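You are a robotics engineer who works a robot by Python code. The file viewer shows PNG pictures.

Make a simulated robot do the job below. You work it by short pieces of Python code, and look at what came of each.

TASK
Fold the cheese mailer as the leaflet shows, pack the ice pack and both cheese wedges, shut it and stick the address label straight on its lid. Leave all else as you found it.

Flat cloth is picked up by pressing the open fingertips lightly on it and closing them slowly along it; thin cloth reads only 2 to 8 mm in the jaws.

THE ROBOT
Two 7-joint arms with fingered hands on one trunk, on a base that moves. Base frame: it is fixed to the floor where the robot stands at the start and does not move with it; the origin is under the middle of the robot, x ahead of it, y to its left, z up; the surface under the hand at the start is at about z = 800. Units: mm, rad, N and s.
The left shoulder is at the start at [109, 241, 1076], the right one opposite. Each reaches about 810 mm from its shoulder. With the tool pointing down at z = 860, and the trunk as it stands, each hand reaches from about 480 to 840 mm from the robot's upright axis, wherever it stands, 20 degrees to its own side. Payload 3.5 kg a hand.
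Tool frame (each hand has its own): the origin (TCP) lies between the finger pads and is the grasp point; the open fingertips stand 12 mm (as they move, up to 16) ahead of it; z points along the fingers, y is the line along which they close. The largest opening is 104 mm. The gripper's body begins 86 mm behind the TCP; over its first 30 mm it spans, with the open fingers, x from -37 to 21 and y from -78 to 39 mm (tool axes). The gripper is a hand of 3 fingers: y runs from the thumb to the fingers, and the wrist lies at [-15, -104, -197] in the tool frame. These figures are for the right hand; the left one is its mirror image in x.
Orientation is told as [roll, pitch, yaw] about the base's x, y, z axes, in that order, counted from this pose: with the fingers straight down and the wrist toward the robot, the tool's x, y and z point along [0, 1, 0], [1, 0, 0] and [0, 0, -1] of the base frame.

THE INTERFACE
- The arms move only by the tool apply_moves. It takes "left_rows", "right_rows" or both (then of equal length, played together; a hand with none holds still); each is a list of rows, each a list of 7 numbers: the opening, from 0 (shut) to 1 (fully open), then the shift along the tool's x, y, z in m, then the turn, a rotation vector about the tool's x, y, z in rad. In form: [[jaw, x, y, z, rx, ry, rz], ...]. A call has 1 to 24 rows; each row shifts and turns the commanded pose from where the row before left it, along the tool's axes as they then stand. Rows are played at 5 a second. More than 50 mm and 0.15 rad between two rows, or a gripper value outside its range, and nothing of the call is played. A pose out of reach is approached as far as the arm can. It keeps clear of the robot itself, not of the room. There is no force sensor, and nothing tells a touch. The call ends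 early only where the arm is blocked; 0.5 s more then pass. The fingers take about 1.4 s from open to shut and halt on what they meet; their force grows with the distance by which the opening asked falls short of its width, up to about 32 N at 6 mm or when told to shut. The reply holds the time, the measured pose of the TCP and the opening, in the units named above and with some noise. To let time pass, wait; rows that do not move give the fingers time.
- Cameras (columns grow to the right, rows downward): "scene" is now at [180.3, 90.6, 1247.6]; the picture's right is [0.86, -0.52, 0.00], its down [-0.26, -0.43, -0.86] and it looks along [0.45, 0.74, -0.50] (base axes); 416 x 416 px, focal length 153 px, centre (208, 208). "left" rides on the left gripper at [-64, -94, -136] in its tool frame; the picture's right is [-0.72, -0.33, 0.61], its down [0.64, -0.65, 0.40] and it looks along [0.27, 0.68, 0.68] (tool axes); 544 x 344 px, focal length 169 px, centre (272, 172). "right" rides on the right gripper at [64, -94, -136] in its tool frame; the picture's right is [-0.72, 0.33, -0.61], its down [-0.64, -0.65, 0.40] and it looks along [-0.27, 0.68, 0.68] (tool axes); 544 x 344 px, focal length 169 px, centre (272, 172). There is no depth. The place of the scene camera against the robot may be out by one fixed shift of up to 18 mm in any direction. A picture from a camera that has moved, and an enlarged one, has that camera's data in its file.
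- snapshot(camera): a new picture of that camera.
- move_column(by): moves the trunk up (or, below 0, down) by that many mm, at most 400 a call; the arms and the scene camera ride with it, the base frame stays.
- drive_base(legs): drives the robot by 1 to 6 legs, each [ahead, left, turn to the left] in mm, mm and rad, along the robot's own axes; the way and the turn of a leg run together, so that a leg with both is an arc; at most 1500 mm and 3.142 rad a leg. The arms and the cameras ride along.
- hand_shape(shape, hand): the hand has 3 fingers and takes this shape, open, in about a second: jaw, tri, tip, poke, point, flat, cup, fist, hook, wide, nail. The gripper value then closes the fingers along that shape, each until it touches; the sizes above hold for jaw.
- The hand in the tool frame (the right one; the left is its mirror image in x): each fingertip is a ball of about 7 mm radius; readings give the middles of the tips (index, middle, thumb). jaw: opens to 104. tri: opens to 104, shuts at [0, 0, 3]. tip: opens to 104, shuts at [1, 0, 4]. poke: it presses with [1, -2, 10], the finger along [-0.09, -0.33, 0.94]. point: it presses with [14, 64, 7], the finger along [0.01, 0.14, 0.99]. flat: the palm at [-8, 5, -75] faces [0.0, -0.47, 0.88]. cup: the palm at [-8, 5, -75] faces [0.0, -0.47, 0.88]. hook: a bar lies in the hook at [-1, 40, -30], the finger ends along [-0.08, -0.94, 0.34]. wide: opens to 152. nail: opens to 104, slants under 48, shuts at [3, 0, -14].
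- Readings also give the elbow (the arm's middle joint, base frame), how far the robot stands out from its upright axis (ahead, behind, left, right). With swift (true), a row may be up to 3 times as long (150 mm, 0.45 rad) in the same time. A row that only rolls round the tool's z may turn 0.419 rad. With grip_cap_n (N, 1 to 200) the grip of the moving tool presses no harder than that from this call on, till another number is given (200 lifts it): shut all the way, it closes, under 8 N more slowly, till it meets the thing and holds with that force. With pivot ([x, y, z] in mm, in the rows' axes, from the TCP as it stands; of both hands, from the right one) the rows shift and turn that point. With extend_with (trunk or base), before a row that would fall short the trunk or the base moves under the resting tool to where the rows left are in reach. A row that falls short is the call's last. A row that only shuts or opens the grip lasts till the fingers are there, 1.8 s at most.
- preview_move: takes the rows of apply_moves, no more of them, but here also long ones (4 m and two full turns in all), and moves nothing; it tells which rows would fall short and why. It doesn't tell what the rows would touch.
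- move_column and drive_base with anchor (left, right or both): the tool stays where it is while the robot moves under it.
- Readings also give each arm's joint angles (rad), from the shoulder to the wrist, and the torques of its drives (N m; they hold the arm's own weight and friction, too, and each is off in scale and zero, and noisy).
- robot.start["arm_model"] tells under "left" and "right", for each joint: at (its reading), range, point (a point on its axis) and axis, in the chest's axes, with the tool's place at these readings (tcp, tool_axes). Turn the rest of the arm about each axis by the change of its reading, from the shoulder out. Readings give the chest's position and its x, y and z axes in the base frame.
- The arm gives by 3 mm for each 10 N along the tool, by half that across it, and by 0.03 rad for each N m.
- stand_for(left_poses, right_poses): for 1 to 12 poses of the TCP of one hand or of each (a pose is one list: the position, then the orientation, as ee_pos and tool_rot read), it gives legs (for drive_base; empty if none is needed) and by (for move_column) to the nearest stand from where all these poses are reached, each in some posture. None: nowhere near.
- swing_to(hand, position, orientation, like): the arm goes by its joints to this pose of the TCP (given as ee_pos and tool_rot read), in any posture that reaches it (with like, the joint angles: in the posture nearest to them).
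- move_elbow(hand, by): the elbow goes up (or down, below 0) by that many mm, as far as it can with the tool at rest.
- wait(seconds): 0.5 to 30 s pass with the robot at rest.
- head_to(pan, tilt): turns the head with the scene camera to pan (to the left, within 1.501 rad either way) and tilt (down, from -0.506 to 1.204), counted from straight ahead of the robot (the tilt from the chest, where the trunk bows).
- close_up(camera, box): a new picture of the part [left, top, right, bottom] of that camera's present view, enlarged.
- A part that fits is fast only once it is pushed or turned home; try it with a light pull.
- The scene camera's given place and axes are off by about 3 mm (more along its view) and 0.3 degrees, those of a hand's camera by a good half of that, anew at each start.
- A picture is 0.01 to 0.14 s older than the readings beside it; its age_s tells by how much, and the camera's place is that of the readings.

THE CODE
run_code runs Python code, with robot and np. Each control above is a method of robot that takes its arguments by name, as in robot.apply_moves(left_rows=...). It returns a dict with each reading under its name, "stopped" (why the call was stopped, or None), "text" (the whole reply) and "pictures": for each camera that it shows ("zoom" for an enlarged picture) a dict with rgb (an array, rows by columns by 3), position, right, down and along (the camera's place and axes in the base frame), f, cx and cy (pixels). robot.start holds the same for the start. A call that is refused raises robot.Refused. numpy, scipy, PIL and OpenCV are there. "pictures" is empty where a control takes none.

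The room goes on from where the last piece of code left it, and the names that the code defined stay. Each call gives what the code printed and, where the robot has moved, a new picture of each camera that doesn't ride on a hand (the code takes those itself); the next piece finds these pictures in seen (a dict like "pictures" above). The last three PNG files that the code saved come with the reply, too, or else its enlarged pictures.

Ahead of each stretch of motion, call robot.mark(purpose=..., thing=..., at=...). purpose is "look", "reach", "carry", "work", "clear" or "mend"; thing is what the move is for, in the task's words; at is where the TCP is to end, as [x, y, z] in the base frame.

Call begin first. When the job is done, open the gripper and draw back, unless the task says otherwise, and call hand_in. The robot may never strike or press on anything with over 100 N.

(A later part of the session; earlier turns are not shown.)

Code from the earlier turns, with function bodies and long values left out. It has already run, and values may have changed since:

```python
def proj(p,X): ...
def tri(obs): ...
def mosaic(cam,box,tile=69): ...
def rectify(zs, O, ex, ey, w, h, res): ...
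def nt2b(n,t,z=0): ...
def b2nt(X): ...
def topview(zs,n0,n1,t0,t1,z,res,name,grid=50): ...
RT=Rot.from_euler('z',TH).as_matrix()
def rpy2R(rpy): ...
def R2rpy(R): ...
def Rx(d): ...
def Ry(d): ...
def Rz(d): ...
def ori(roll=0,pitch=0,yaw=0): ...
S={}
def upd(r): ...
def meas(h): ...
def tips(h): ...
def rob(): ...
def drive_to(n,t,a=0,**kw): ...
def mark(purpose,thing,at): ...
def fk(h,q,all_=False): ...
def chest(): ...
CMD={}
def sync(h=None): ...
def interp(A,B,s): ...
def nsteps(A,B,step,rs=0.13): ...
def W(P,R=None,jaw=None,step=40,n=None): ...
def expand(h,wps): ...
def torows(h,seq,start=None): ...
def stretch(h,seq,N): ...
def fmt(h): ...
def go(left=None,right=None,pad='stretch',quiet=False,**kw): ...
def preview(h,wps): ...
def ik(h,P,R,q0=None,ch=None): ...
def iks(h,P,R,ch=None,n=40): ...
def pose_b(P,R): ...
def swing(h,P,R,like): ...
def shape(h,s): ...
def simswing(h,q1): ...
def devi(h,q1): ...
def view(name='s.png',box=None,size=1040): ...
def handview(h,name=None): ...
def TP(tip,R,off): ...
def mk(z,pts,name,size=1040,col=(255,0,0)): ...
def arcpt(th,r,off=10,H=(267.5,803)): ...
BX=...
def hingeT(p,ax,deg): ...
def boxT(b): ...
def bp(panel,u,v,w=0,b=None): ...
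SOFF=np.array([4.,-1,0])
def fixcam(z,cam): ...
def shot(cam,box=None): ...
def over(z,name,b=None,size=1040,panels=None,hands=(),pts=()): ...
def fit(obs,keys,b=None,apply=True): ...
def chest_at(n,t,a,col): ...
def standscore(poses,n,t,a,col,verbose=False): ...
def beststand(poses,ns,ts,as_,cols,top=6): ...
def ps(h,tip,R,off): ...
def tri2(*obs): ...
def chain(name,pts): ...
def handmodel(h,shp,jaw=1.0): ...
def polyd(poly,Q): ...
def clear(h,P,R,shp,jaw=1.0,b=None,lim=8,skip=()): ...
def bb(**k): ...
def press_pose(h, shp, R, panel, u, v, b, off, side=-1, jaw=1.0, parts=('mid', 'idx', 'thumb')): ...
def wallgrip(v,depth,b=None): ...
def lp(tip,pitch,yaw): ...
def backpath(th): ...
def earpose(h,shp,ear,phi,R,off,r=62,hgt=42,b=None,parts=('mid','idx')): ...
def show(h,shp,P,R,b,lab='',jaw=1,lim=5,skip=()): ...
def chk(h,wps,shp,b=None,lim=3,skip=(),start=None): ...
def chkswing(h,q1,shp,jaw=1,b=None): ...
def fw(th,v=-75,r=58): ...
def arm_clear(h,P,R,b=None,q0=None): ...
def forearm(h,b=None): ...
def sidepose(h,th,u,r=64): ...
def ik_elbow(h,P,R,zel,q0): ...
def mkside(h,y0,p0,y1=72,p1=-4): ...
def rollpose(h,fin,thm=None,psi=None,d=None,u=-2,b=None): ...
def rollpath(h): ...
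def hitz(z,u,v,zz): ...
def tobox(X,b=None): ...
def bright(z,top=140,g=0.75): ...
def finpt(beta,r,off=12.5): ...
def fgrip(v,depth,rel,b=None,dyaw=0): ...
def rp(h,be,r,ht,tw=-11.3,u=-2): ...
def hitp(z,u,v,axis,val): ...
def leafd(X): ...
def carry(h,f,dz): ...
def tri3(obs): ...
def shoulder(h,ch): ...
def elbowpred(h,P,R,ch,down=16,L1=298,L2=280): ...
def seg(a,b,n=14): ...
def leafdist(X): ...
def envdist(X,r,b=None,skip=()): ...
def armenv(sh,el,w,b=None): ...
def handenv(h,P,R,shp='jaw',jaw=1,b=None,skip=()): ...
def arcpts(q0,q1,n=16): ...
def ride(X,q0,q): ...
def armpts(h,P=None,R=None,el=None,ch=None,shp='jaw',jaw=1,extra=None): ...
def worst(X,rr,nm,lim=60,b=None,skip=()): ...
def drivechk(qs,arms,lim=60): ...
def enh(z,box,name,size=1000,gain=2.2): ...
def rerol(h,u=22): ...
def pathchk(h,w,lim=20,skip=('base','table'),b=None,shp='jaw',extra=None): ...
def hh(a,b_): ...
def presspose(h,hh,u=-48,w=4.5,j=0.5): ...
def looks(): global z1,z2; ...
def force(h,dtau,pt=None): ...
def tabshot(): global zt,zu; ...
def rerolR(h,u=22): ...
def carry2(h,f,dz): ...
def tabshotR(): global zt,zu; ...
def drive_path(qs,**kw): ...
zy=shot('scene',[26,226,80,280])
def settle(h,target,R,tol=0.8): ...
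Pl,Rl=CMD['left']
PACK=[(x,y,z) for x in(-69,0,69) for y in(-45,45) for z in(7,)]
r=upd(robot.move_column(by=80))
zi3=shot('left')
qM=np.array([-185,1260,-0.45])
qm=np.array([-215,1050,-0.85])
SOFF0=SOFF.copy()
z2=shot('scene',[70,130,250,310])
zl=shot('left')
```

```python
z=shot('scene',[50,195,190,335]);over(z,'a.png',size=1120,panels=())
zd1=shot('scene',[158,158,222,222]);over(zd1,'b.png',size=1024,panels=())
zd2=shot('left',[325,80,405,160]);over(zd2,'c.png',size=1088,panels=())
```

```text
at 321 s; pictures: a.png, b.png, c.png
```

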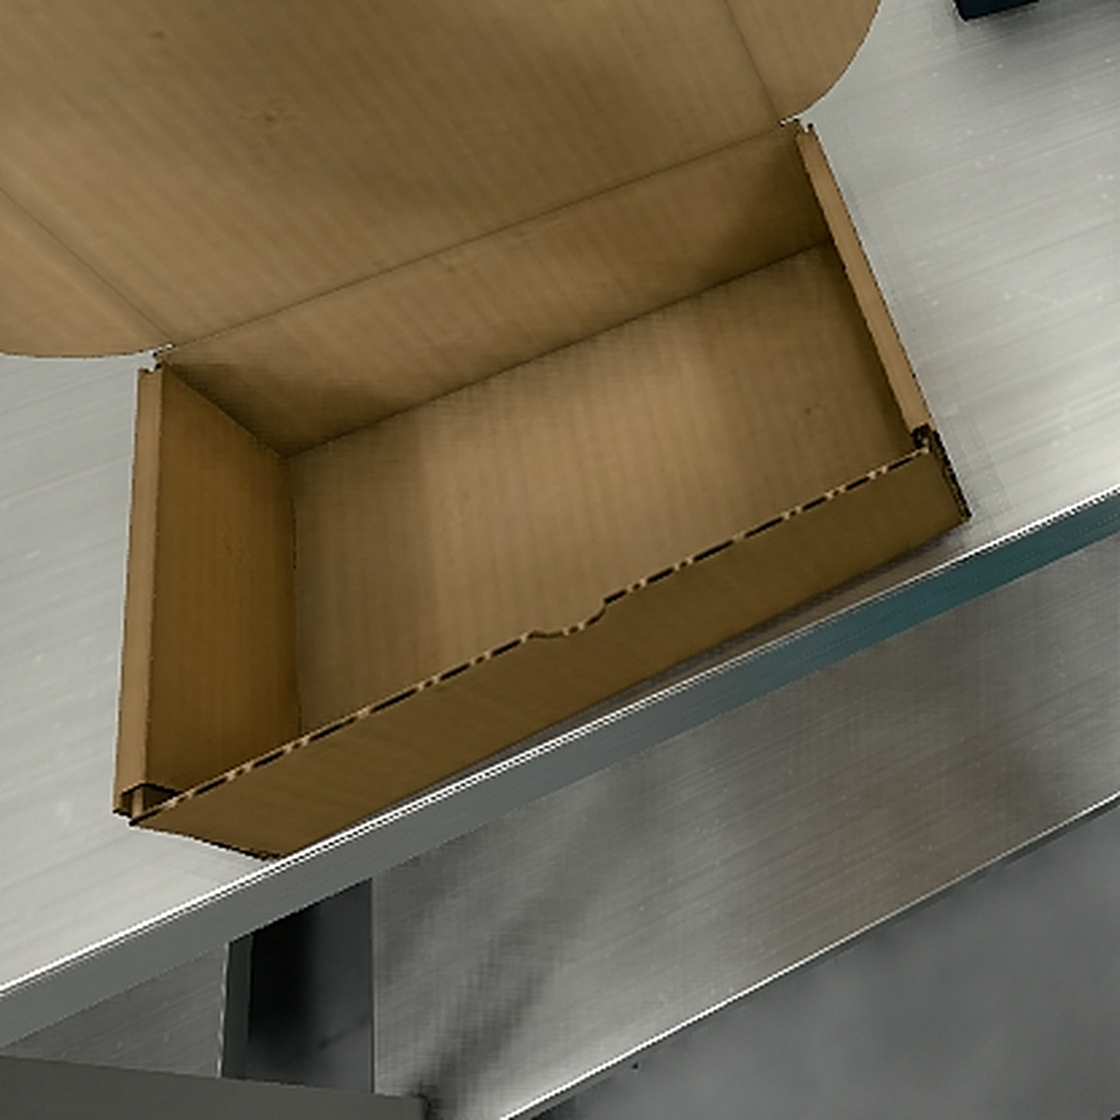

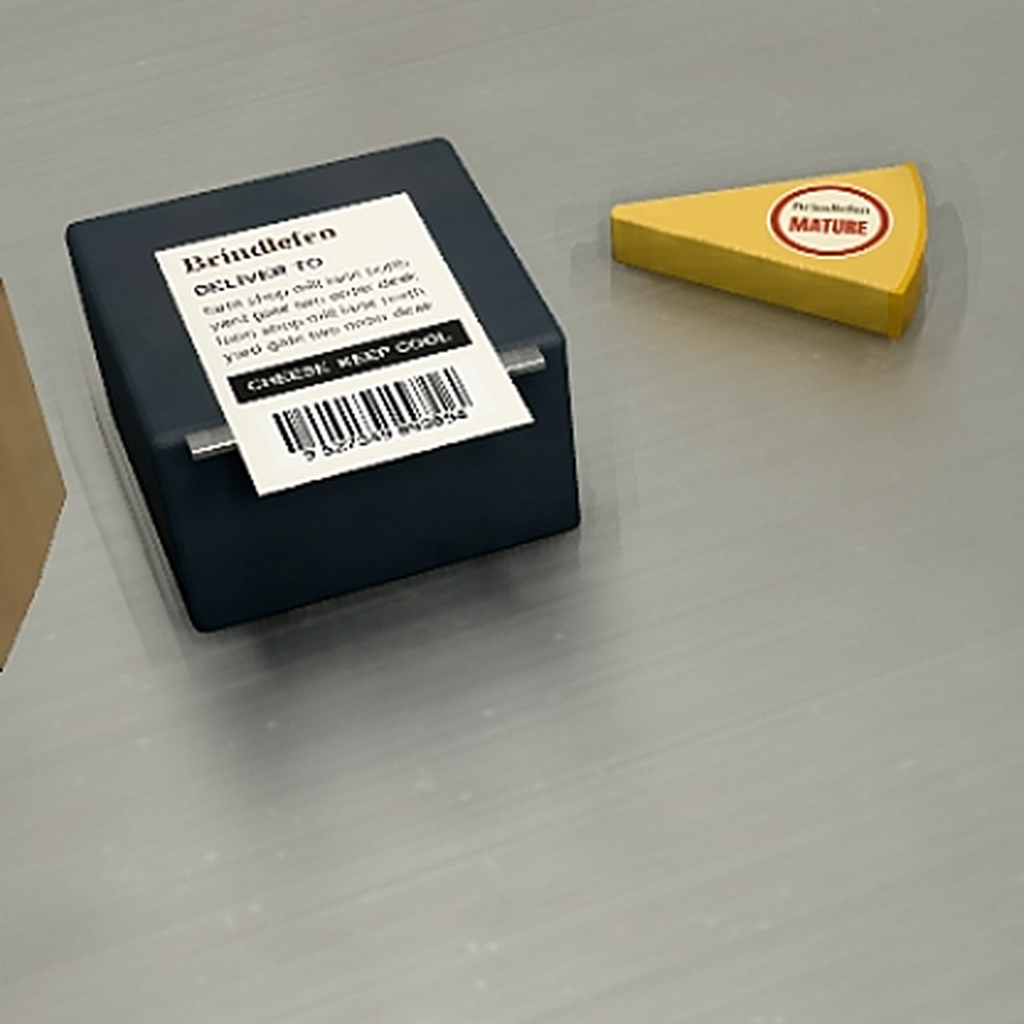

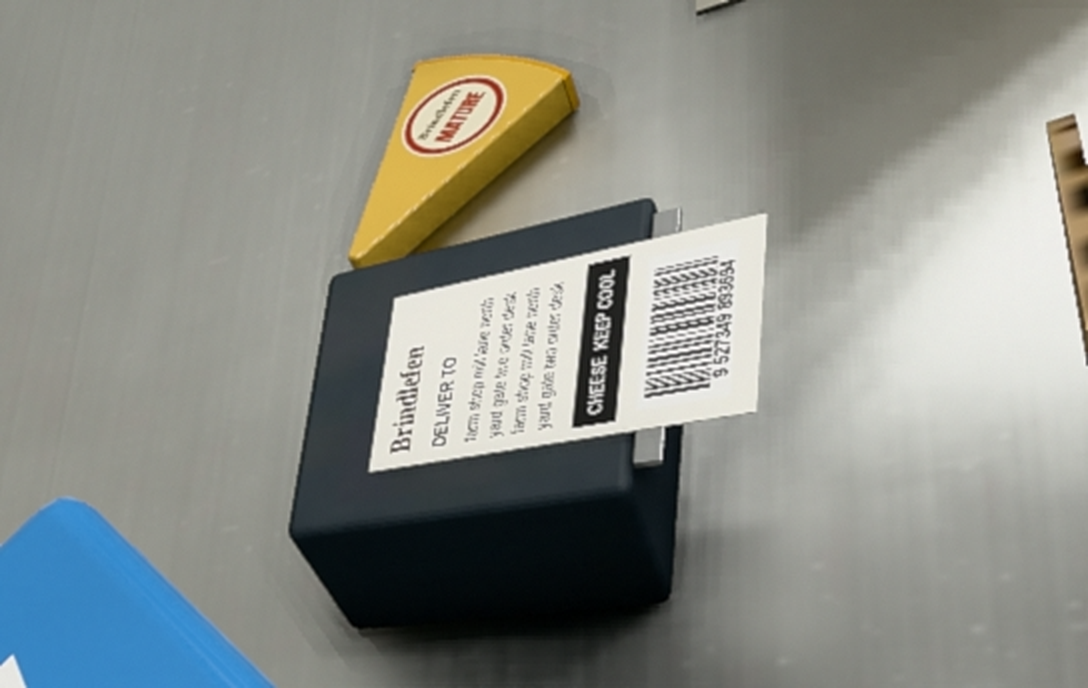

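```python
obs=[(z,'front',(-163,123),(131,822)),(z,'front',(-163,-123),(928,449)),(z,'base',(-85.5,123),(278,858)),(z,'base',(-85.5,-123),(964,519)),(z,'back',(163,123),(154,353)),(z,'back',(163,-123),(797,120)),(z,'base',(84,116),(288,456))]
fit(obs,['n','t','yaw','front','back'])
for nm,a,b_ in(('lab BL',(156,251),(369,472)),('lab BR',(405,192),(395,296)),('lab FR',(536,421),(767,212)),('lab FL',(259,496),(756,411)),('w tip',(612,212),(351,259)),('w far',(913,163),(415,62)),('w near',(903,291),(571,73)),('w nearbot',(901,337),(579,103))): print(nm,tri3([(zd1,*a),(zd2,*b_)]))
Rb=ori(yaw=-90+BX['yaw']);Pb=bp('base',8,40,0)
Pl,Rl=CMD['left']
wl=[W((420,1385,1184),ori(yaw=-62),step=30),W((305,1375,1160),ori(yaw=-80),step=30),W(Pb*[1,1,0]+[-8,0,1060],Rb,step=35),W(Pb*[1,1,0]+[-2,0,915],Rb,step=35)]
pathchk('left',wl+[W(Pb+[0,0,12],Rb)],lim=30,extra=PACK)
```

```text
{'n': 298.3, 't': 1329.9, 'yaw': 3.2, 'front': 85.0, 'back': 84.9} resid mm [ 0.9  0.6 -2.4  0.3  4.  -0.1 -3.   2.1  0.3  1.1 -3.3  0.   3.6 -1.1]
lab BL (array([ 591.1, 1087.1,  872.1]), [0.5, 0.5])
lab BR (array([ 586.5, 1011.5,  873.6]), [0.8, 0.8])
lab FR (array([ 471.6, 1016.1,  872.9]), [0.2, 0.2])
lab FL (array([ 475.2, 1092.8,  872.7]), [0.1, 0.1])
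w tip (array([628.1, 930.3, 815.3]), [0.9, 0.9])
w far (array([607.4, 826.9, 817.2]), [1.7, 1.7])
w near (array([543.8, 864.6, 817.5]), [0.4, 0.4])
w nearbot (array([544.2, 864.2, 799.3]), [1.0, 1.0])
left 19 {'load/lid': (13, 16), 'load/back': (4, 18), 'load/front': (20, 18)}
left every row is in reach
left fingertips at the last pose, as now bent (base frame): [[-91.0, 1354.0, 811.0], [-74.0, 1359.0, 811.0], [-121.0, 1447.0, 812.0]]
at 321 s; pictures: scene
```

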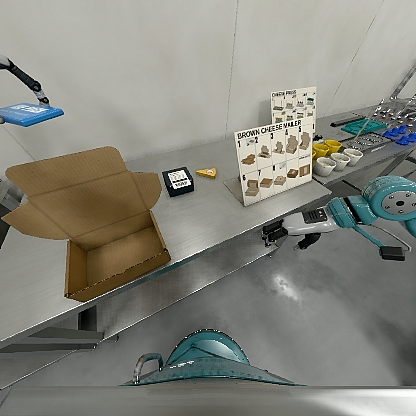

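```python
Pb=bp('base',6,40,0)
wl[2]['P']=Pb*[1,1,0]+[-8,0,1060];wl[3]['P']=Pb*[1,1,0]+[-1,0,905]
mark('carry','ice pack',Pb+[0,0,11.5])
go(left=wl);print(tobox(meas('left')[0]),worst(*armpts('left',extra=PACK),lim=30))
zl=shot('left');over(zl,'a.png',size=1088,panels=('base','front','back','sL','sR'))
z=shot('scene',[50,195,190,335]);over(z,'b.png',size=1120,panels=())
```

```text
left: P=[ 302.4 1370.7  903.9] rpy=[ -0.1  -0.  -86.6] err=[ 1.3  0.5 -1.1] gap=84.7 q=[ 0.68  1.58 -0.74  2.15  1.83 -0.83 -0.65] elbow=[ 148. 1697. 1157.]
[  6.3  40.5 100.9] {'thumb/sL': 24, 'load/front': 28, 'load/back': 18, 'load/lid': 14}
at 326 s; pictures: scene, a.png, b.png
```

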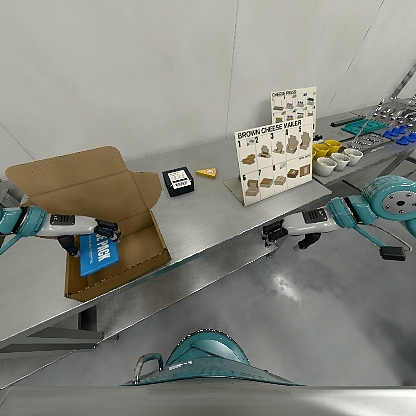

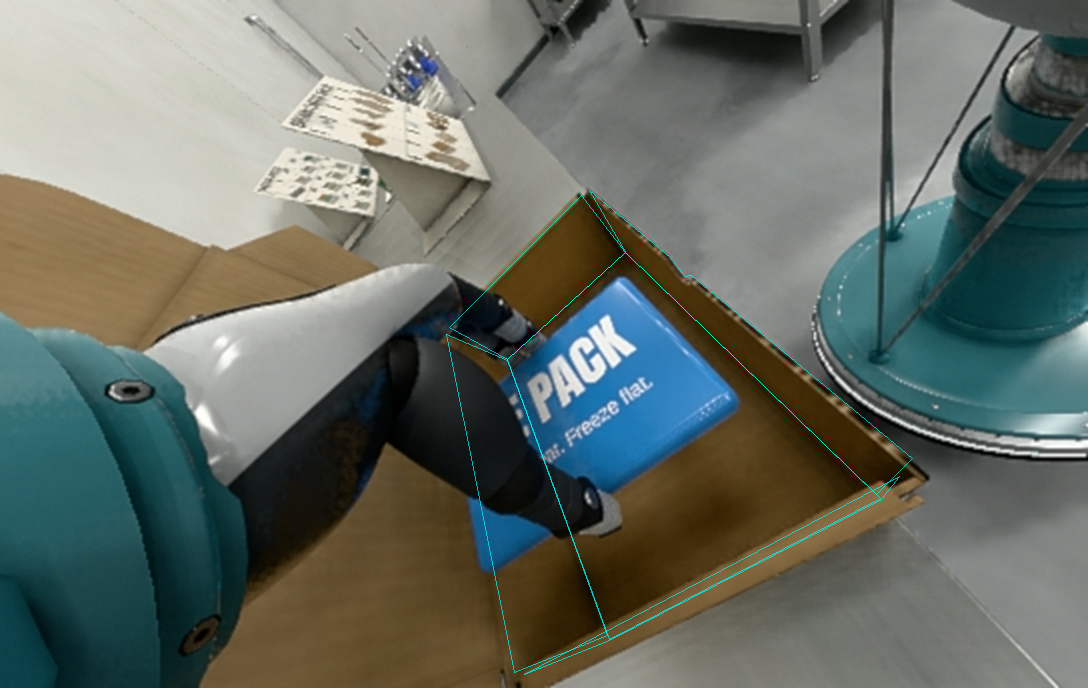

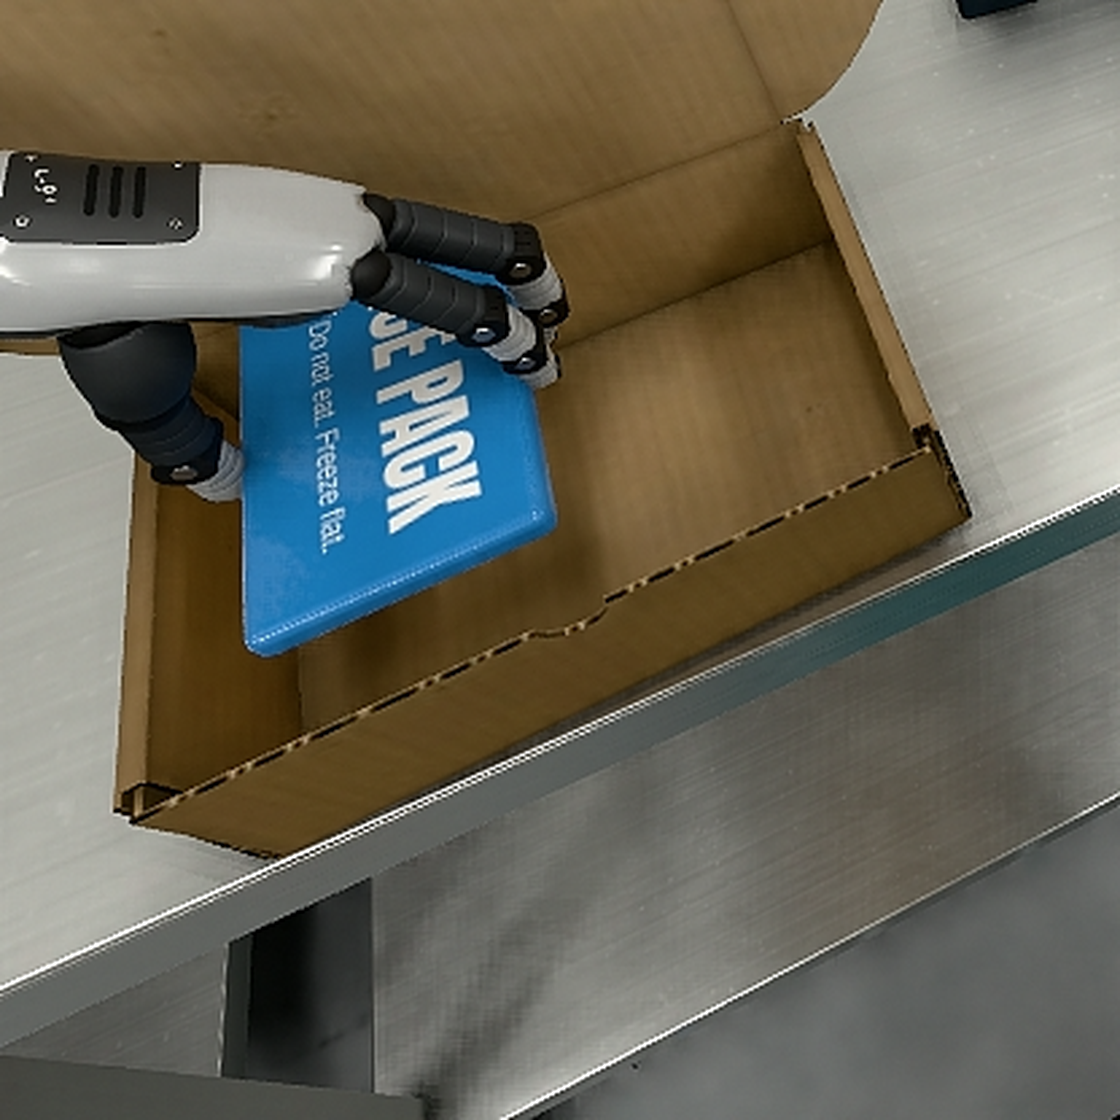

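```python
Pb=bp('base',5,41,0);e=meas('left')[0]-CMD['left'][0]
go(left=[W(Pb+[0,0,35]-e,Rb,step=25),W(Pb+[0,0,11]-e,Rb,step=10)])
mark('clear','ice pack',Pb+[0,0,115])
go(left=[W(None,None,jaw=0.97,n=1)],quiet=True)
go(left=[W(Pb+[0,-2,50],Rb,step=20),W(Pb+[-6,0,112],Rb,jaw=0.85,step=35)])
z=shot('scene',[50,195,190,335]);over(z,'b.png',size=1120,panels=())
qC=np.array([-45,1470,-0.9]);q0=rob()
PG=np.array([790,1565,925.]);RG=ori(yaw=-5)
PL=ride(PG,qC,q0)[0];RL=Rz(np.degrees(q0[2]-qC[2]))@RG;print(PL,elbowpred('left',PL,RL,chest()))
wl=[W((290,1480,935),ori(yaw=-65)),W((320,1610,945),ori(yaw=-30)),W((410,1700,940),ori(yaw=5)),W(PL,RL,jaw=0.8)]
pathchk('left',wl,lim=50)
drivechk([q0,qC],{'L':armpts('left',PL,RL),'R':armpts('right')},lim=80)
```

```text
left: P=[ 300.2 1370.7  814.6] rpy=[ -0.1  -0.  -86.6] err=[ 0.5  0.1 -0.5] gap=84.6 q=[ 0.55  1.45 -0.84  2.05  1.68 -0.68 -0.71] elbow=[ 156. 1687. 1116.]
left: P=[ 293.  1371.4  915.6] rpy=[  0.    0.  -86.6] err=[-2.   0.3  0.6] gap=90.6 q=[ 0.67  1.62 -0.71  2.2   1.85 -0.83 -0.62] elbow=[ 144. 1702. 1168.]
[ 526.098 1703.783  925.   ] (array([  -7.837, 1437.699, 1160.496]), array([ 144.427, 1686.584, 1099.864]), array([ 423.497, 1681.11 , 1122.   ]), np.float64(496.7689674591274))
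left 16 {'thumb/sL': (28, 0), 'mid/sL': (44, 3), 'idx/sL': (43, 3), 'mid/dL': (27, 5), 'idx/dL': (36, 6)}
left every row is in reach
left fingertips at the last pose, as now bent (base frame): [[58.0, 1806.0, 919.0], [52.0, 1823.0, 920.0], [-20.0, 1755.0, 920.0]]
max n -45.0
{}
at 330 s; pictures: scene, b.png
```

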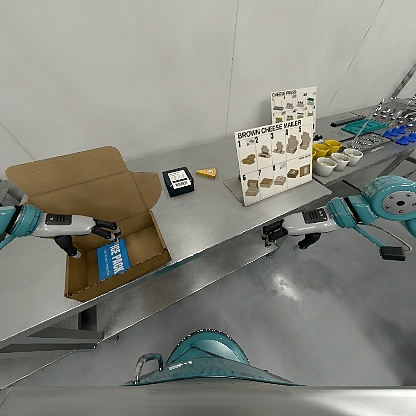

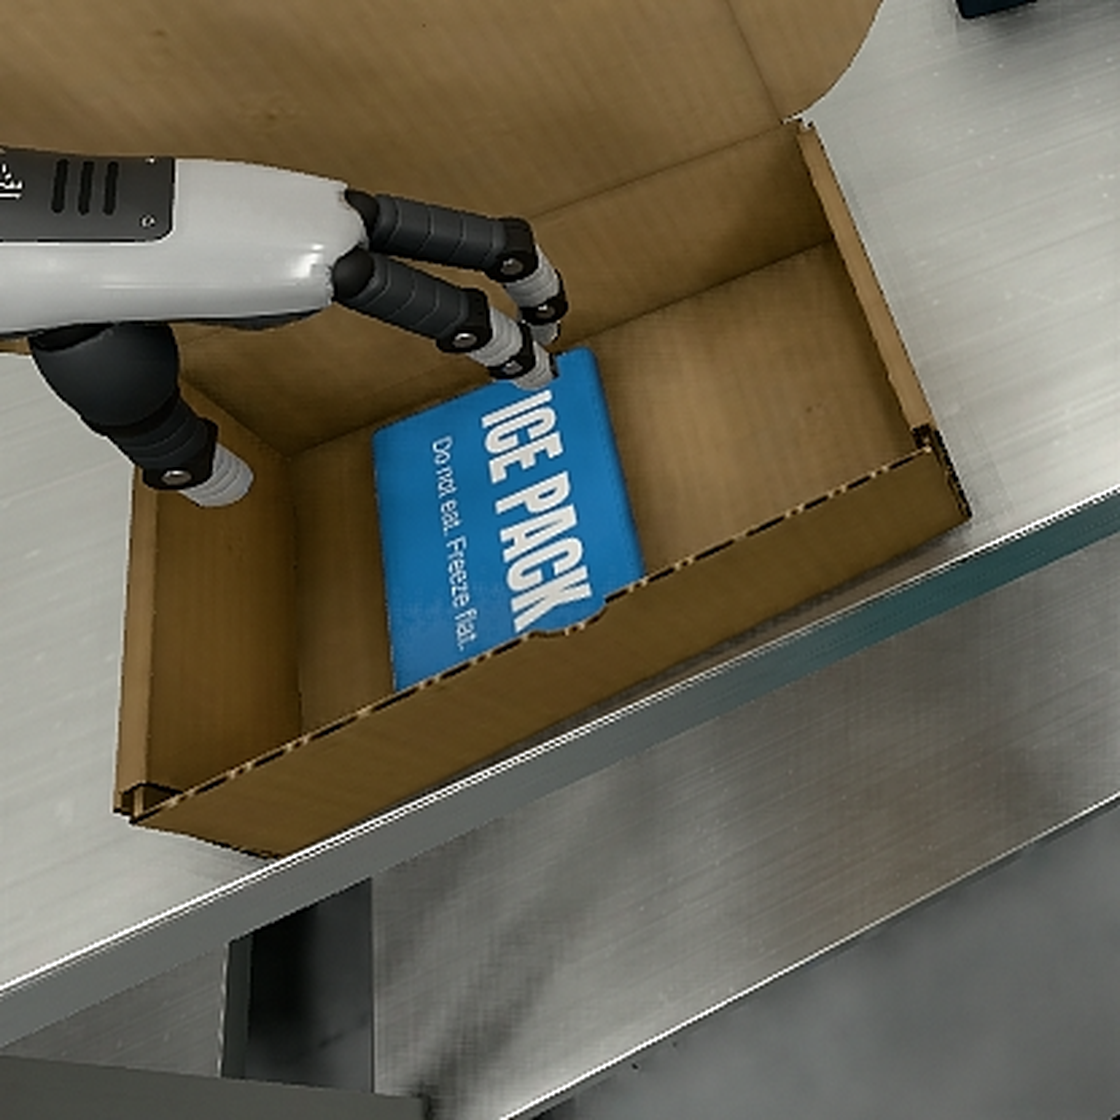

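```python
mark('reach','pale cheese wedge',[810,1550,813])
wl[1]['P']=np.array([315,1620,945.])
go(left=[dict(w,step=48) for w in wl])
zl=shot('left');over(zl,'a.png',size=1088,panels=(),pts=[(810,1550,810)])
u,v=proj(zl,RT@np.array([810,1550,810.]));print(u,v)
zw1=shot('left',[int(u-40),int(v-30),int(u+40),int(v+30)]);over(zw1,'b.png',size=1088,panels=())
```

```text
left: P=[ 524.8 1703.9  925. ] rpy=[-0.2  0.3 20.6] err=[-1.3  0.1 -0. ] gap=83.4 q=[-0.44  2.2  -0.5   1.3   2.44 -0.23  0.35] elbow=[ 204. 1611. 1283.]
364.51980157079083 63.53682769408208
at 334 s; pictures: scene, a.png, b.png
```

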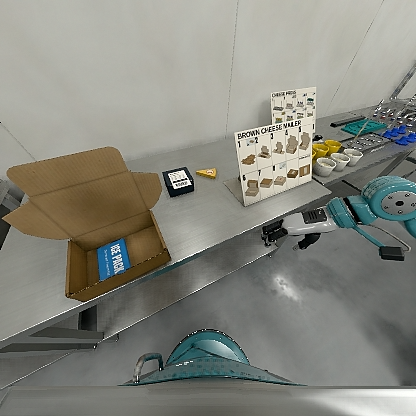

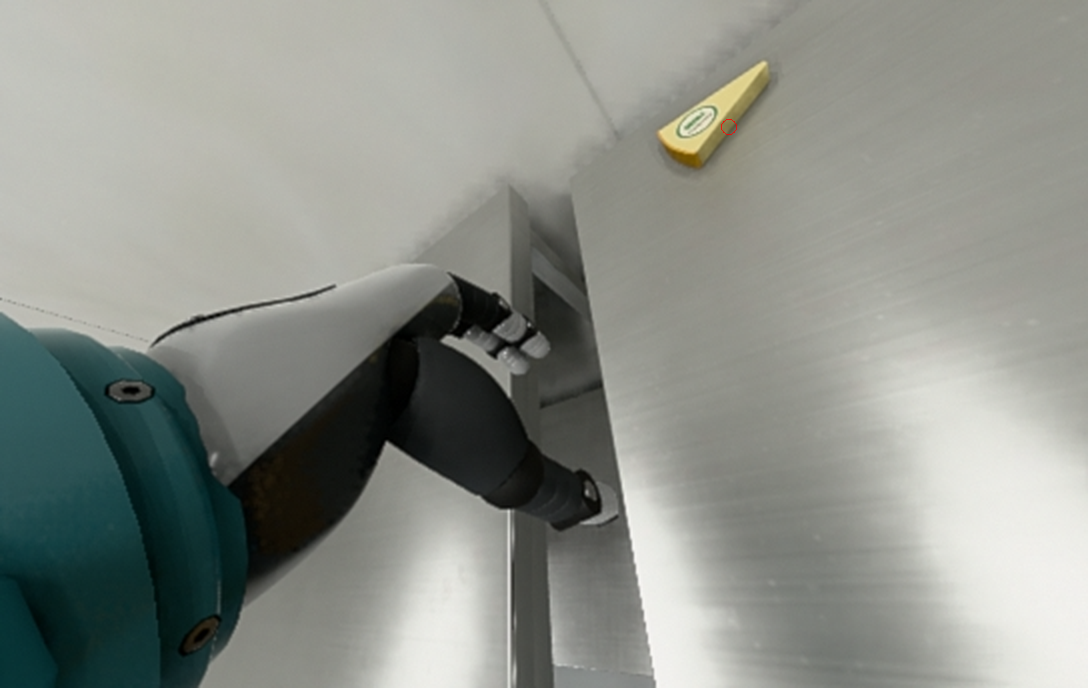

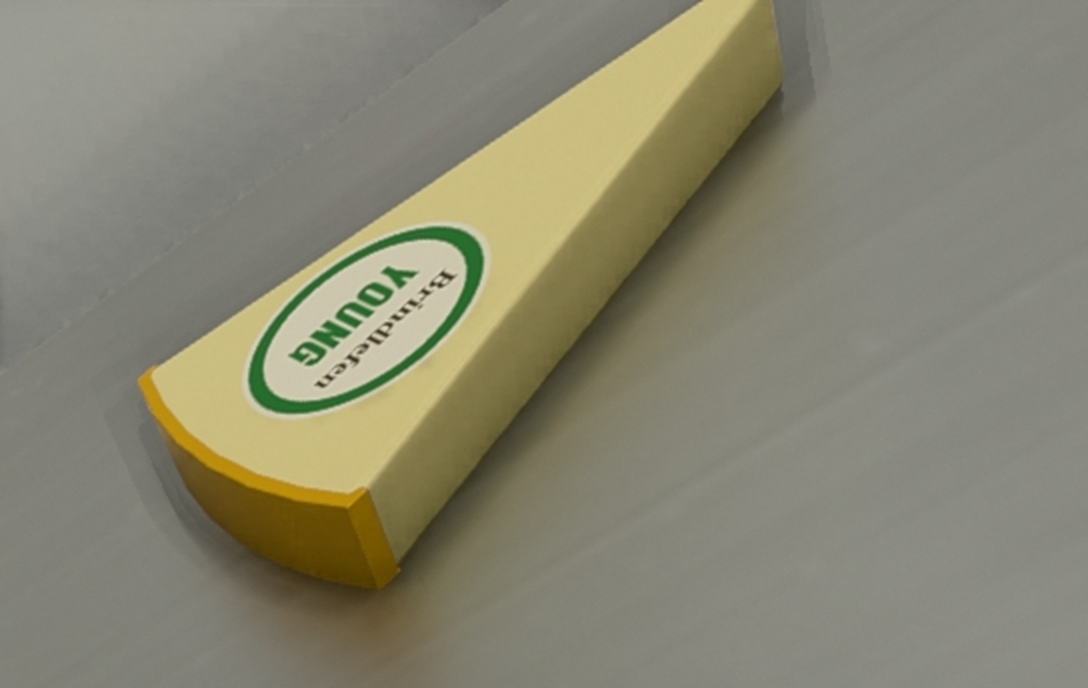

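```python
A=hitz(zw1,380,589,800);Tp=hitz(zw1,781,90,800);print(A.round(1),Tp.round(1))
for zz in(818,820,822,824): print(zz,hitz(zw1,349,507,zz).round(1),hitz(zw1,137,381,zz).round(1),hitz(zw1,700,0,zz).round(1),hitz(zw1,366,318,zz).round(1))
print(tri3([(zy,752,548),(zd1,903,291)]))
```

```text
[ 791.5 1587.1  800. ] [ 851.  1500.5  800. ]
818 [ 792.3 1586.9  818. ] [ 864.1 1607.6  818. ] [ 859.9 1507.2  818. ] [ 837.2 1570.7  818. ]
820 [ 789.6 1587.1  820. ] [ 860.8 1607.6  820. ] [ 856.6 1508.1  820. ] [ 834.1 1571.   820. ]
822 [ 786.9 1587.3  822. ] [ 857.5 1607.6  822. ] [ 853.3 1508.9  822. ] [ 831.  1571.4  822. ]
824 [ 784.2 1587.5  824. ] [ 854.2 1607.7  824. ] [ 850.  1509.8  824. ] [ 827.9 1571.7  824. ]
(array([546.9, 863.3, 815.1]), [0.6, 0.6])
at 334 s; pictures: none, as the robot has not moved
```

```python
qC=np.array([-44,1505,-1.05])
drivechk([rob(),qC],{'L':armpts('left'),'R':armpts('right')},lim=90)
print(ride(meas('left')[0],rob(),qC))
GW=np.array([836.3,1566.5,812.5]);RW=ori(yaw=16,pitch=-3)
ch=chest_at(*qC,80);print(elbowpred('left',GW,RW,ch),ik('left',GW,RW,ch=ch))
drive_path([qC]);print(fmt('left'),fmt('right'))
zl=shot('left');over(zl,'a.png',size=1088,panels=(),pts=[A,Tp,(863.5,1607.6,818)],hands=('left',))
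```

```text
max n -44.0
{'L:mid/side': (88, 0)}
[[ 794.829 1474.93   925.   ]]
(array([ 206.597, 1551.478, 1157.588]), array([ 465.879, 1651.623, 1050.127]), array([ 722.42 , 1549.45 , 1003.787]), np.float64(538.2681495865987)) (array([-0.976,  1.952, -0.025,  0.992,  1.547, -0.384,  1.477]), np.float64(0.13029772567613815), array([ 506.182, 1592.411, 1177.283]))
drive None [ -40.725 1504.362   -1.053]
left: P=[ 797.5 1474.6  924.8] rpy=[ -0.2   0.3 -13.8] err=[0. 0. 0.] gap=83.8 q=[-0.44  2.21 -0.5   1.3   2.44 -0.22  0.35] elbow=[ 482. 1582. 1286.] right: P=[ -23.1 1081.2  929.8] rpy=[ 0.1 -5.  19.9] err=[0. 0. 0.] gap=60.5 q=[ 0.7   1.11 -0.52  2.24  1.67 -1.22 -0.55] elbow=[-395. 1102. 1046.]
at 336 s; pictures: scene, a.png
```

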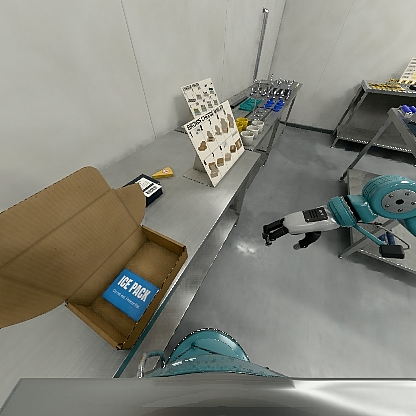

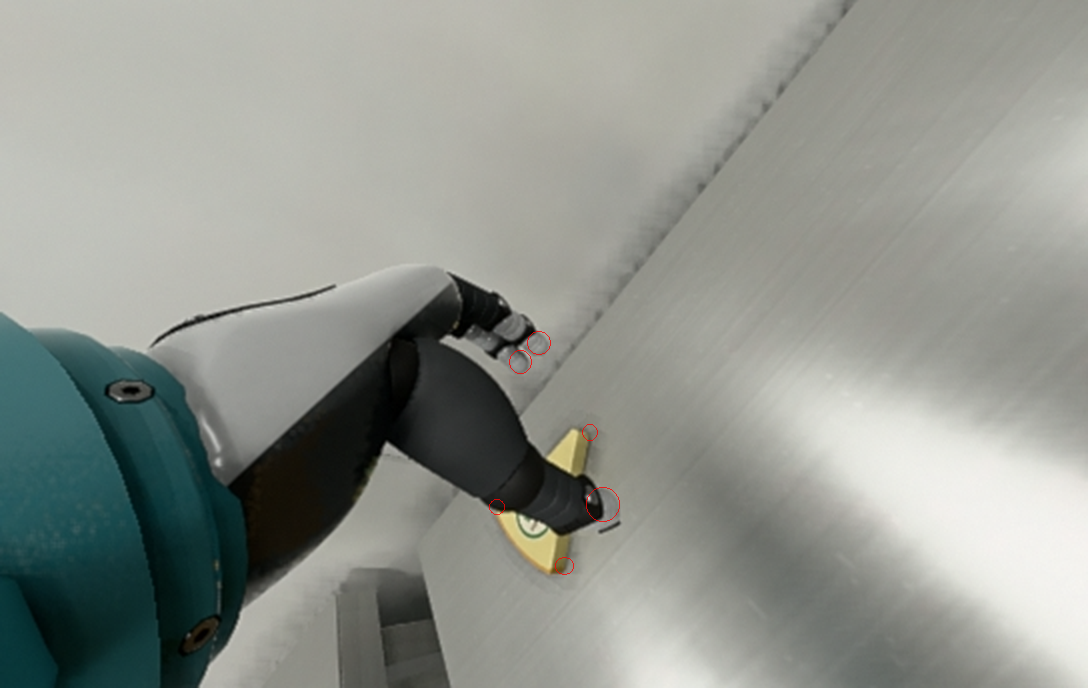

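```python
print([hitz(zl,u,v,800).round() for u,v in((700,187),(560,365),(555,574),(590,432))])
wl=[W(GW+[-6,-8,52],RW,jaw=0.8,step=30)]
pathchk('left',wl+[W(GW,RW)],lim=50)
go(left=wl)
zl=shot('left',[230,150,400,290]);over(zl,'a.png',size=1088,panels=(),pts=[A,Tp,(863.5,1607.6,818)],hands=('left',))
```

```text
[array([ 934., 1251.,  800.]), array([ 930., 1477.,  800.]), array([ 793., 1598.,  800.]), array([ 851., 1500.,  800.])]
left 7 {}
left every row is in reach
left fingertips at the last pose, as now bent (base frame): [[397.0, 1763.0, 811.0], [388.0, 1777.0, 811.0], [312.0, 1715.0, 807.0]]
left: P=[ 832.5 1556.6  866.5] rpy=[ 0.  -3.2 15.8] err=[ 2.2 -1.9  2. ] gap=83.9 q=[-0.87  2.26 -0.56  1.13  2.37 -0.16  1.1 ] elbow=[ 499. 1533. 1234.]
at 338 s; pictures: scene, a.png
```

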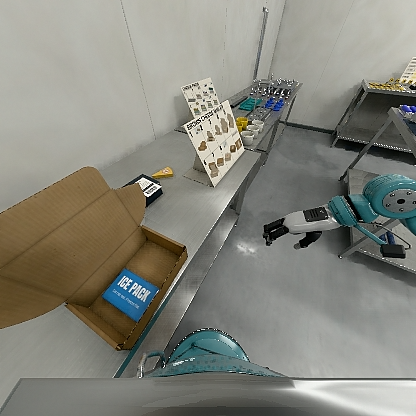

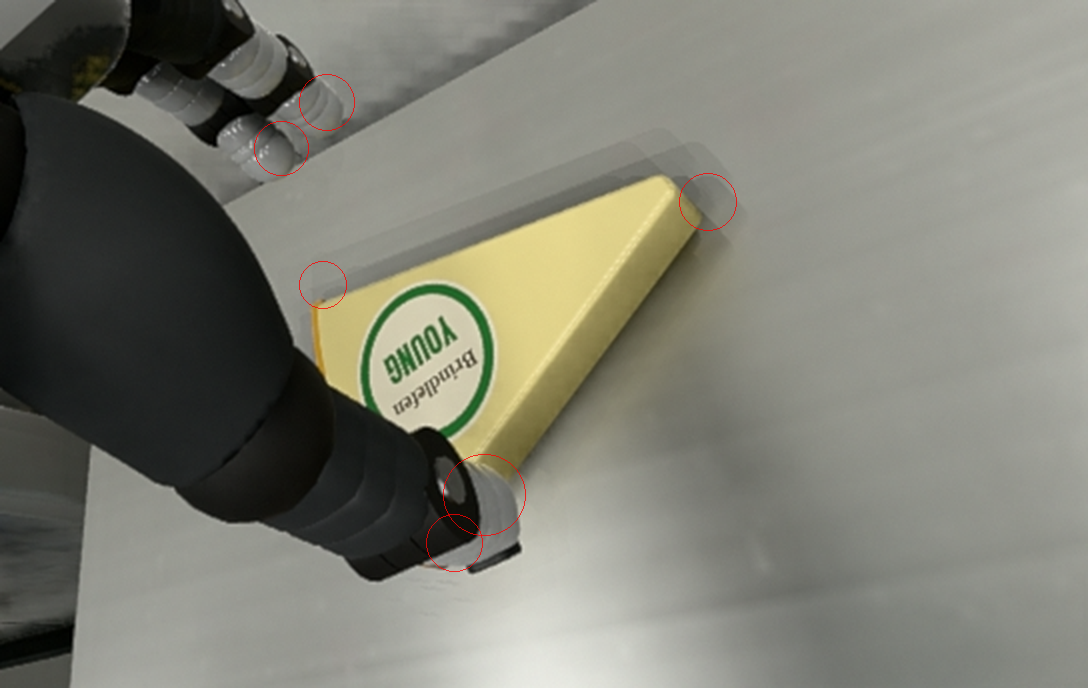

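```python
tp=hitz(zl,667,179,818.5);fr=hitz(zl,313,304,818.5);nr=hitz(zl,490,442,818.5);tn=hitz(zl,672,190,818.5);tf=hitz(zl,655,177,818.5);sc=hitz(zl,427,361,818.5)
print(tp.round(1),fr.round(1),nr.round(1),sc.round(1),hitz(zl,701,220,800).round(1))
d1=(fr-tf)/np.linalg.norm(fr-tf);d2=(nr-tn)/np.linalg.norm(nr-tn);ax=(d1+d2)/np.linalg.norm(d1+d2);ang=np.degrees(np.arctan2(ax[1],ax[0]));print(ang,np.degrees(np.arccos(d1@d2)),np.linalg.norm(fr-tp))
cen=tp+ax*67;print(cen)
RW=ori(yaw=ang-90,pitch=-3);GW=np.array([cen[0],cen[1],813.8])-ax*1.0
e=meas('left')[0]-CMD['left'][0]
mark('reach','pale cheese wedge',GW)
go(left=[W(GW+[0,0,22]-e,RW,step=20),W(GW-e,RW,step=12)]);print(tips('left').round(1))
zl=shot('left',[210,130,380,290]);over(zl,'a.png',size=1088,panels=())
```

```text
[ 850.9 1503.9  818.5] [ 858.6 1611.4  818.5] [ 806.4 1562.4  818.5] [ 829.9 1575.6  818.5] [ 847.3 1503.7  800. ]
106.0051681653644 38.54481677539607 107.8130597834772
[ 832.427 1568.283  818.5  ]
left: P=[ 830.5 1571.1  814.5] rpy=[ 0.1 -2.9 15.9] err=[-0.   1.8  2.7] gap=83.9 q=[-1.1   2.21 -0.43  1.02  2.37 -0.11  1.14] elbow=[ 506. 1533. 1194.]
[[ 879.9 1579.2  813.4]
 [ 873.8 1594.9  813.4]
 [ 782.9 1557.4  809.2]]
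at 339 s; pictures: scene, a.png
```

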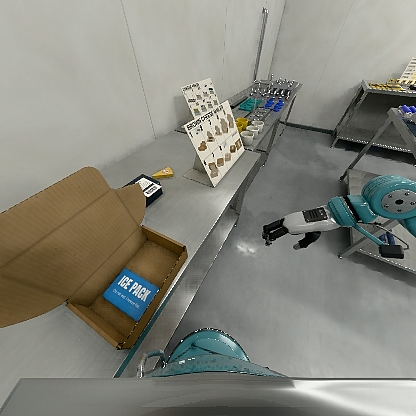

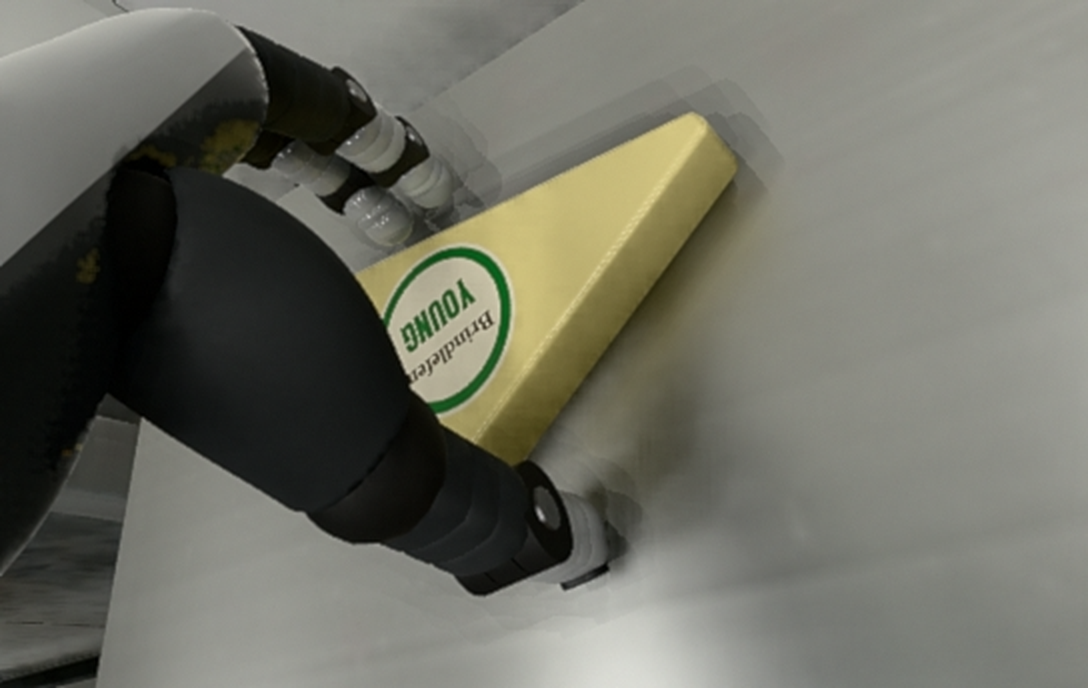

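```python
Pl,Rl=CMD['left']
go(left=[W(Pl+[0.5,-1.5,-1.5],Rl,jaw=0.7,n=1)],grip_cap_n=9,quiet=True)
go(left=[W(None,None,jaw=0.0,n=1)]);print(tips('left').round(1))
Pl,Rl=CMD['left']
mark('carry','pale cheese wedge',bp('base',0,40,27))
go(left=[W(Pl+[0,0,10],Rl,n=2),W(Pl+[-3,0,35],Rl,n=2)]);print(S['left_fingertips'])
zl=shot('left',[210,130,380,290]);over(zl,'a.png',size=1088,panels=())
```

```text
left: P=[ 829.5 1566.2  814.2] rpy=[-0.  -2.7 15.9] err=[-1.5 -1.6  3.9] gap=48.3 q=[-1.1   2.21 -0.42  1.02  2.37 -0.12  1.13] elbow=[ 506. 1533. 1194.]
[[ 856.4 1567.3  811.5]
 [ 859.4 1585.5  811.9]
 [ 796.5 1556.9  809.8]]
left: P=[ 828.9 1568.1  845.7] rpy=[ 0.1 -3.  16. ] err=[0.9 0.3 0.4] gap=47.4 q=[-0.94  2.24 -0.55  1.12  2.35 -0.12  1.14] elbow=[ 504. 1534. 1217.]
[[-6.3, 26.0, 3.9], [10.3, 33.9, 3.9], [-0.9, -33.6, 2.6]]
at 342 s; pictures: scene, a.png
```

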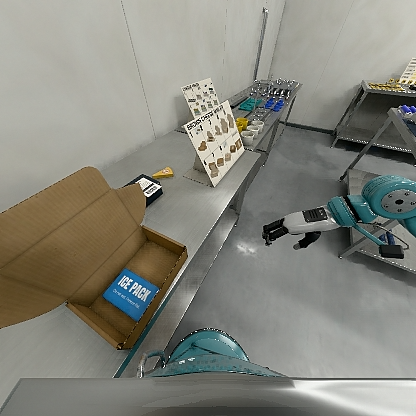

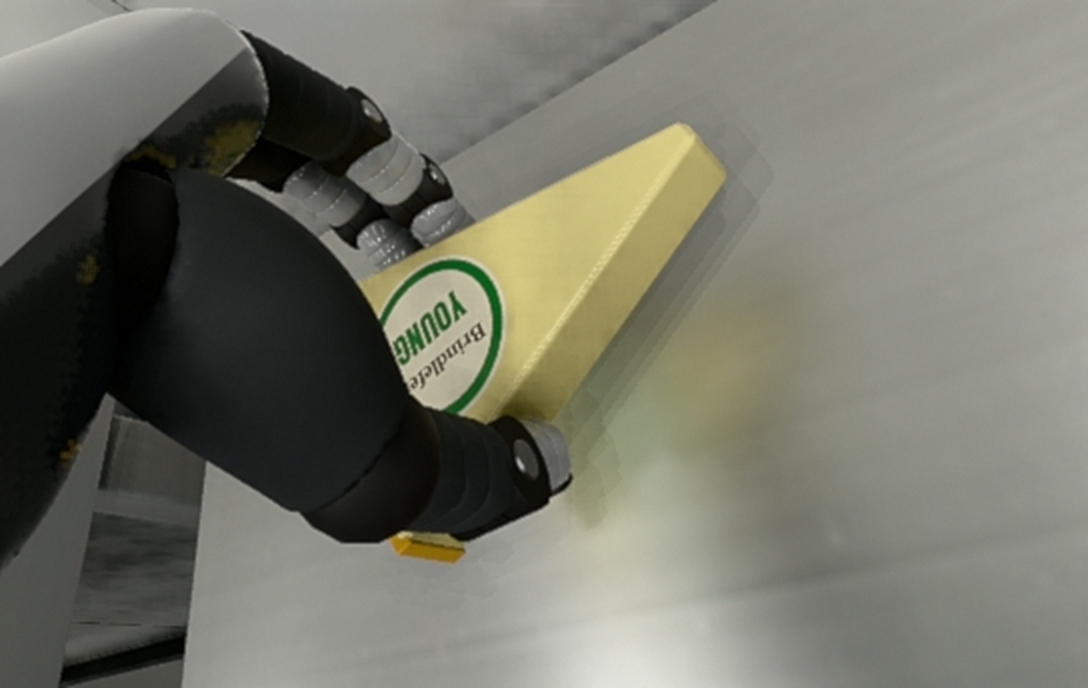

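```python
WEDGE=[(-70,0,5),(40,35,5),(40,-35,5)]
go(left=[W((805,1510,925),ori(yaw=-8,pitch=-3),step=30)])
qM=np.array([-185,1245,-0.5])
drivechk([rob(),qM],{'L':armpts('left',extra=WEDGE),'R':armpts('right')},lim=90)
print(ride(meas('left')[0],rob(),qM),S['left_finger_gap'])
if S['left_finger_gap']>44:
    drive_path([qM]);print(fmt('left'),fmt('right'))
zl=shot('left',[210,130,380,290]);over(zl,'a.png',size=1088,panels=())
z=shot('scene',[30,185,190,345]);over(z,'b.png',size=1120)
```

```text
left: P=[ 805.  1510.3  924.8] rpy=[ 0.1 -3.  -7.8] err=[-0.   0.3 -0.2] gap=47.4 q=[-0.38  2.2  -0.61  1.35  2.06 -0.14  0.79] elbow=[ 481. 1590. 1291.]
max n -40.0
{'L:load/side': (83, 15), 'L:cam/dL': (85, 15)}
[[ 530.463 1695.202  924.8  ]] 47.4
drive None [-185.909 1239.206   -0.485]
left: P=[ 526.5 1696.   924.8] rpy=[ 0.1 -3.  24.3] err=[0. 0. 0.] gap=47.4 q=[-0.38  2.2  -0.61  1.35  2.06 -0.14  0.79] elbow=[ 206. 1591. 1288.] right: P=[ 54.9 892.2 930. ] rpy=[ 0.2 -5.2 52.1] err=[0. 0. 0.] gap=60.5 q=[ 0.69  1.11 -0.52  2.24  1.66 -1.22 -0.55] elbow=[-267.  714. 1048.]
at 346 s; pictures: scene, a.png, b.png
```

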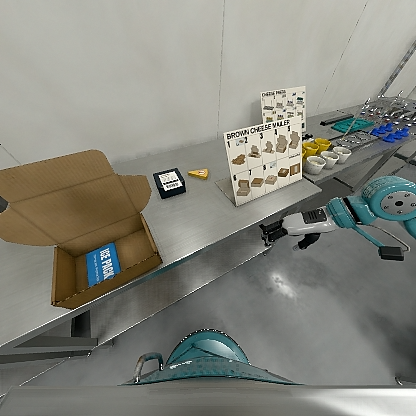

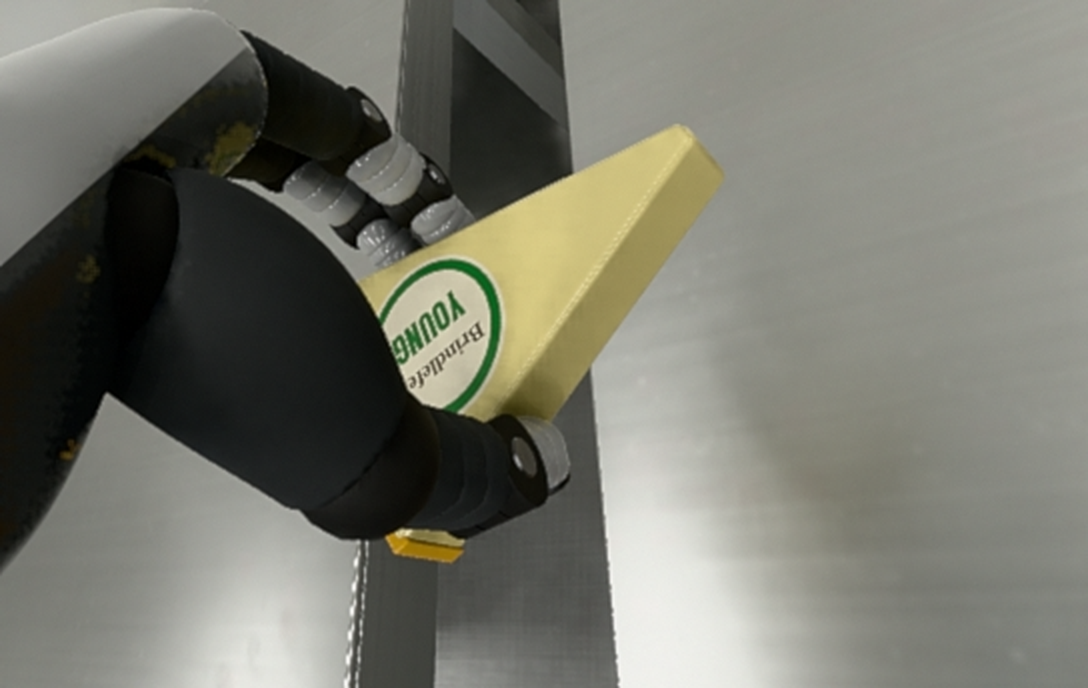

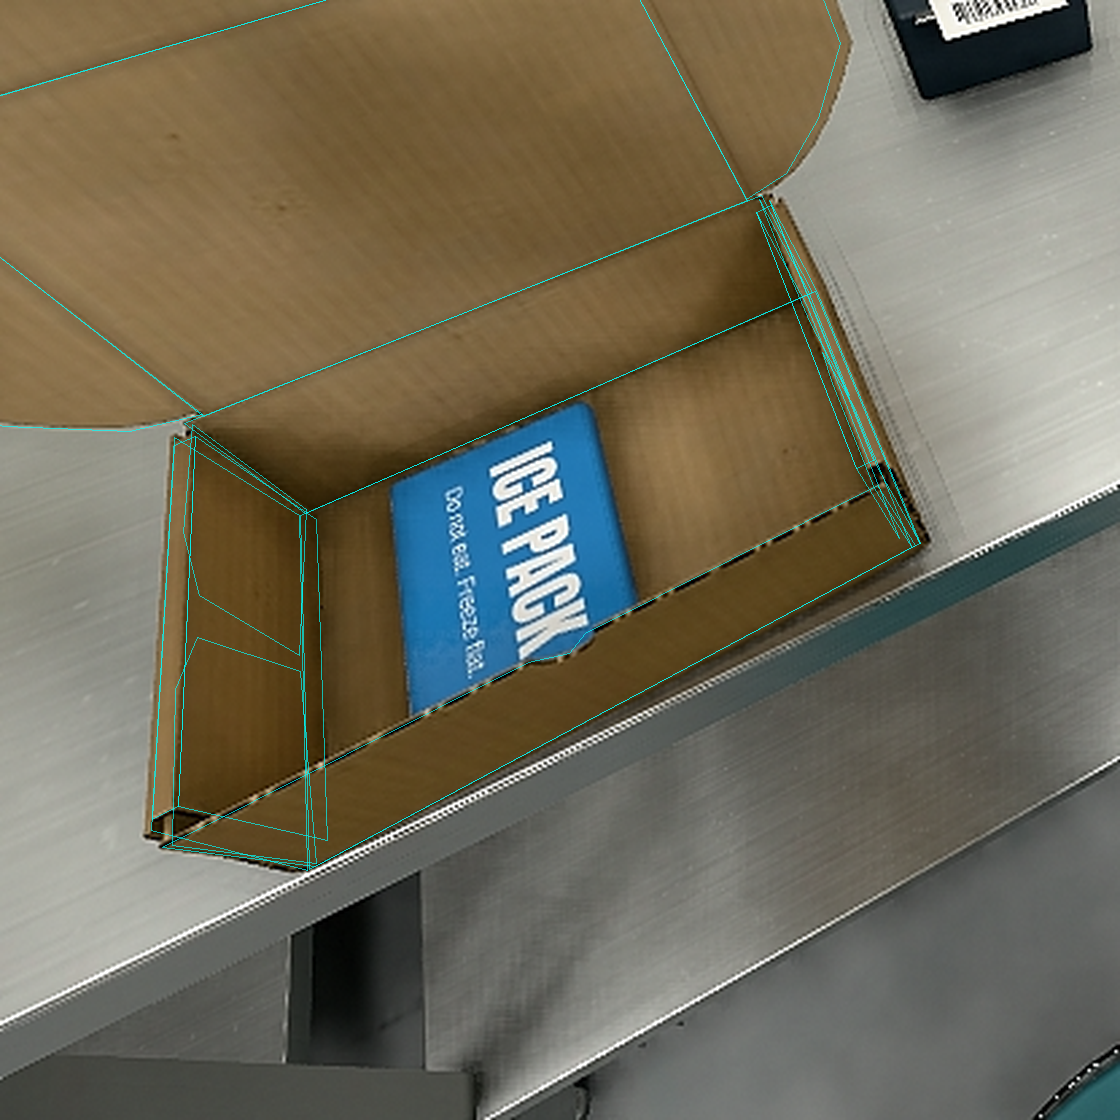

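```python
Rb=ori(yaw=-90+BX['yaw'],pitch=-2.7);Pb=bp('base',17,41,0)
wl=[W((410,1690,940),ori(yaw=0,pitch=-3)),W((305,1620,945),ori(yaw=-35,pitch=-3)),W((285,1480,930),ori(yaw=-68,pitch=-3)),W(Pb+[-3,0,105],Rb),W(Pb+[0,0,50],Rb,step=25)]
pathchk('left',wl+[W(Pb+[0,0,29],Rb)],lim=40,extra=WEDGE)
```

```text
left 21 {'load/dL': (39, 11), 'idx/sL': (35, 14), 'load/sL': (23, 15), 'mid/sL': (33, 14), 'thumb/sL': (29, 14), 'load/front': (29, 20), 'load/lid': (33, 17), 'load/back': (25, 20), 'fore/dL': (29, 20), 'flange/lid': (35, 20), 'flange/dL': (27, 20), 'flange/tuck': (40, 19), 'fore/lid': (38, 20)}
left every row is in reach
left fingertips at the last pose, as now bent (base frame): [[-90.0, 1377.0, 829.0], [-72.0, 1378.0, 829.0], [-105.0, 1436.0, 827.0]]
at 346 s; pictures: scene
```

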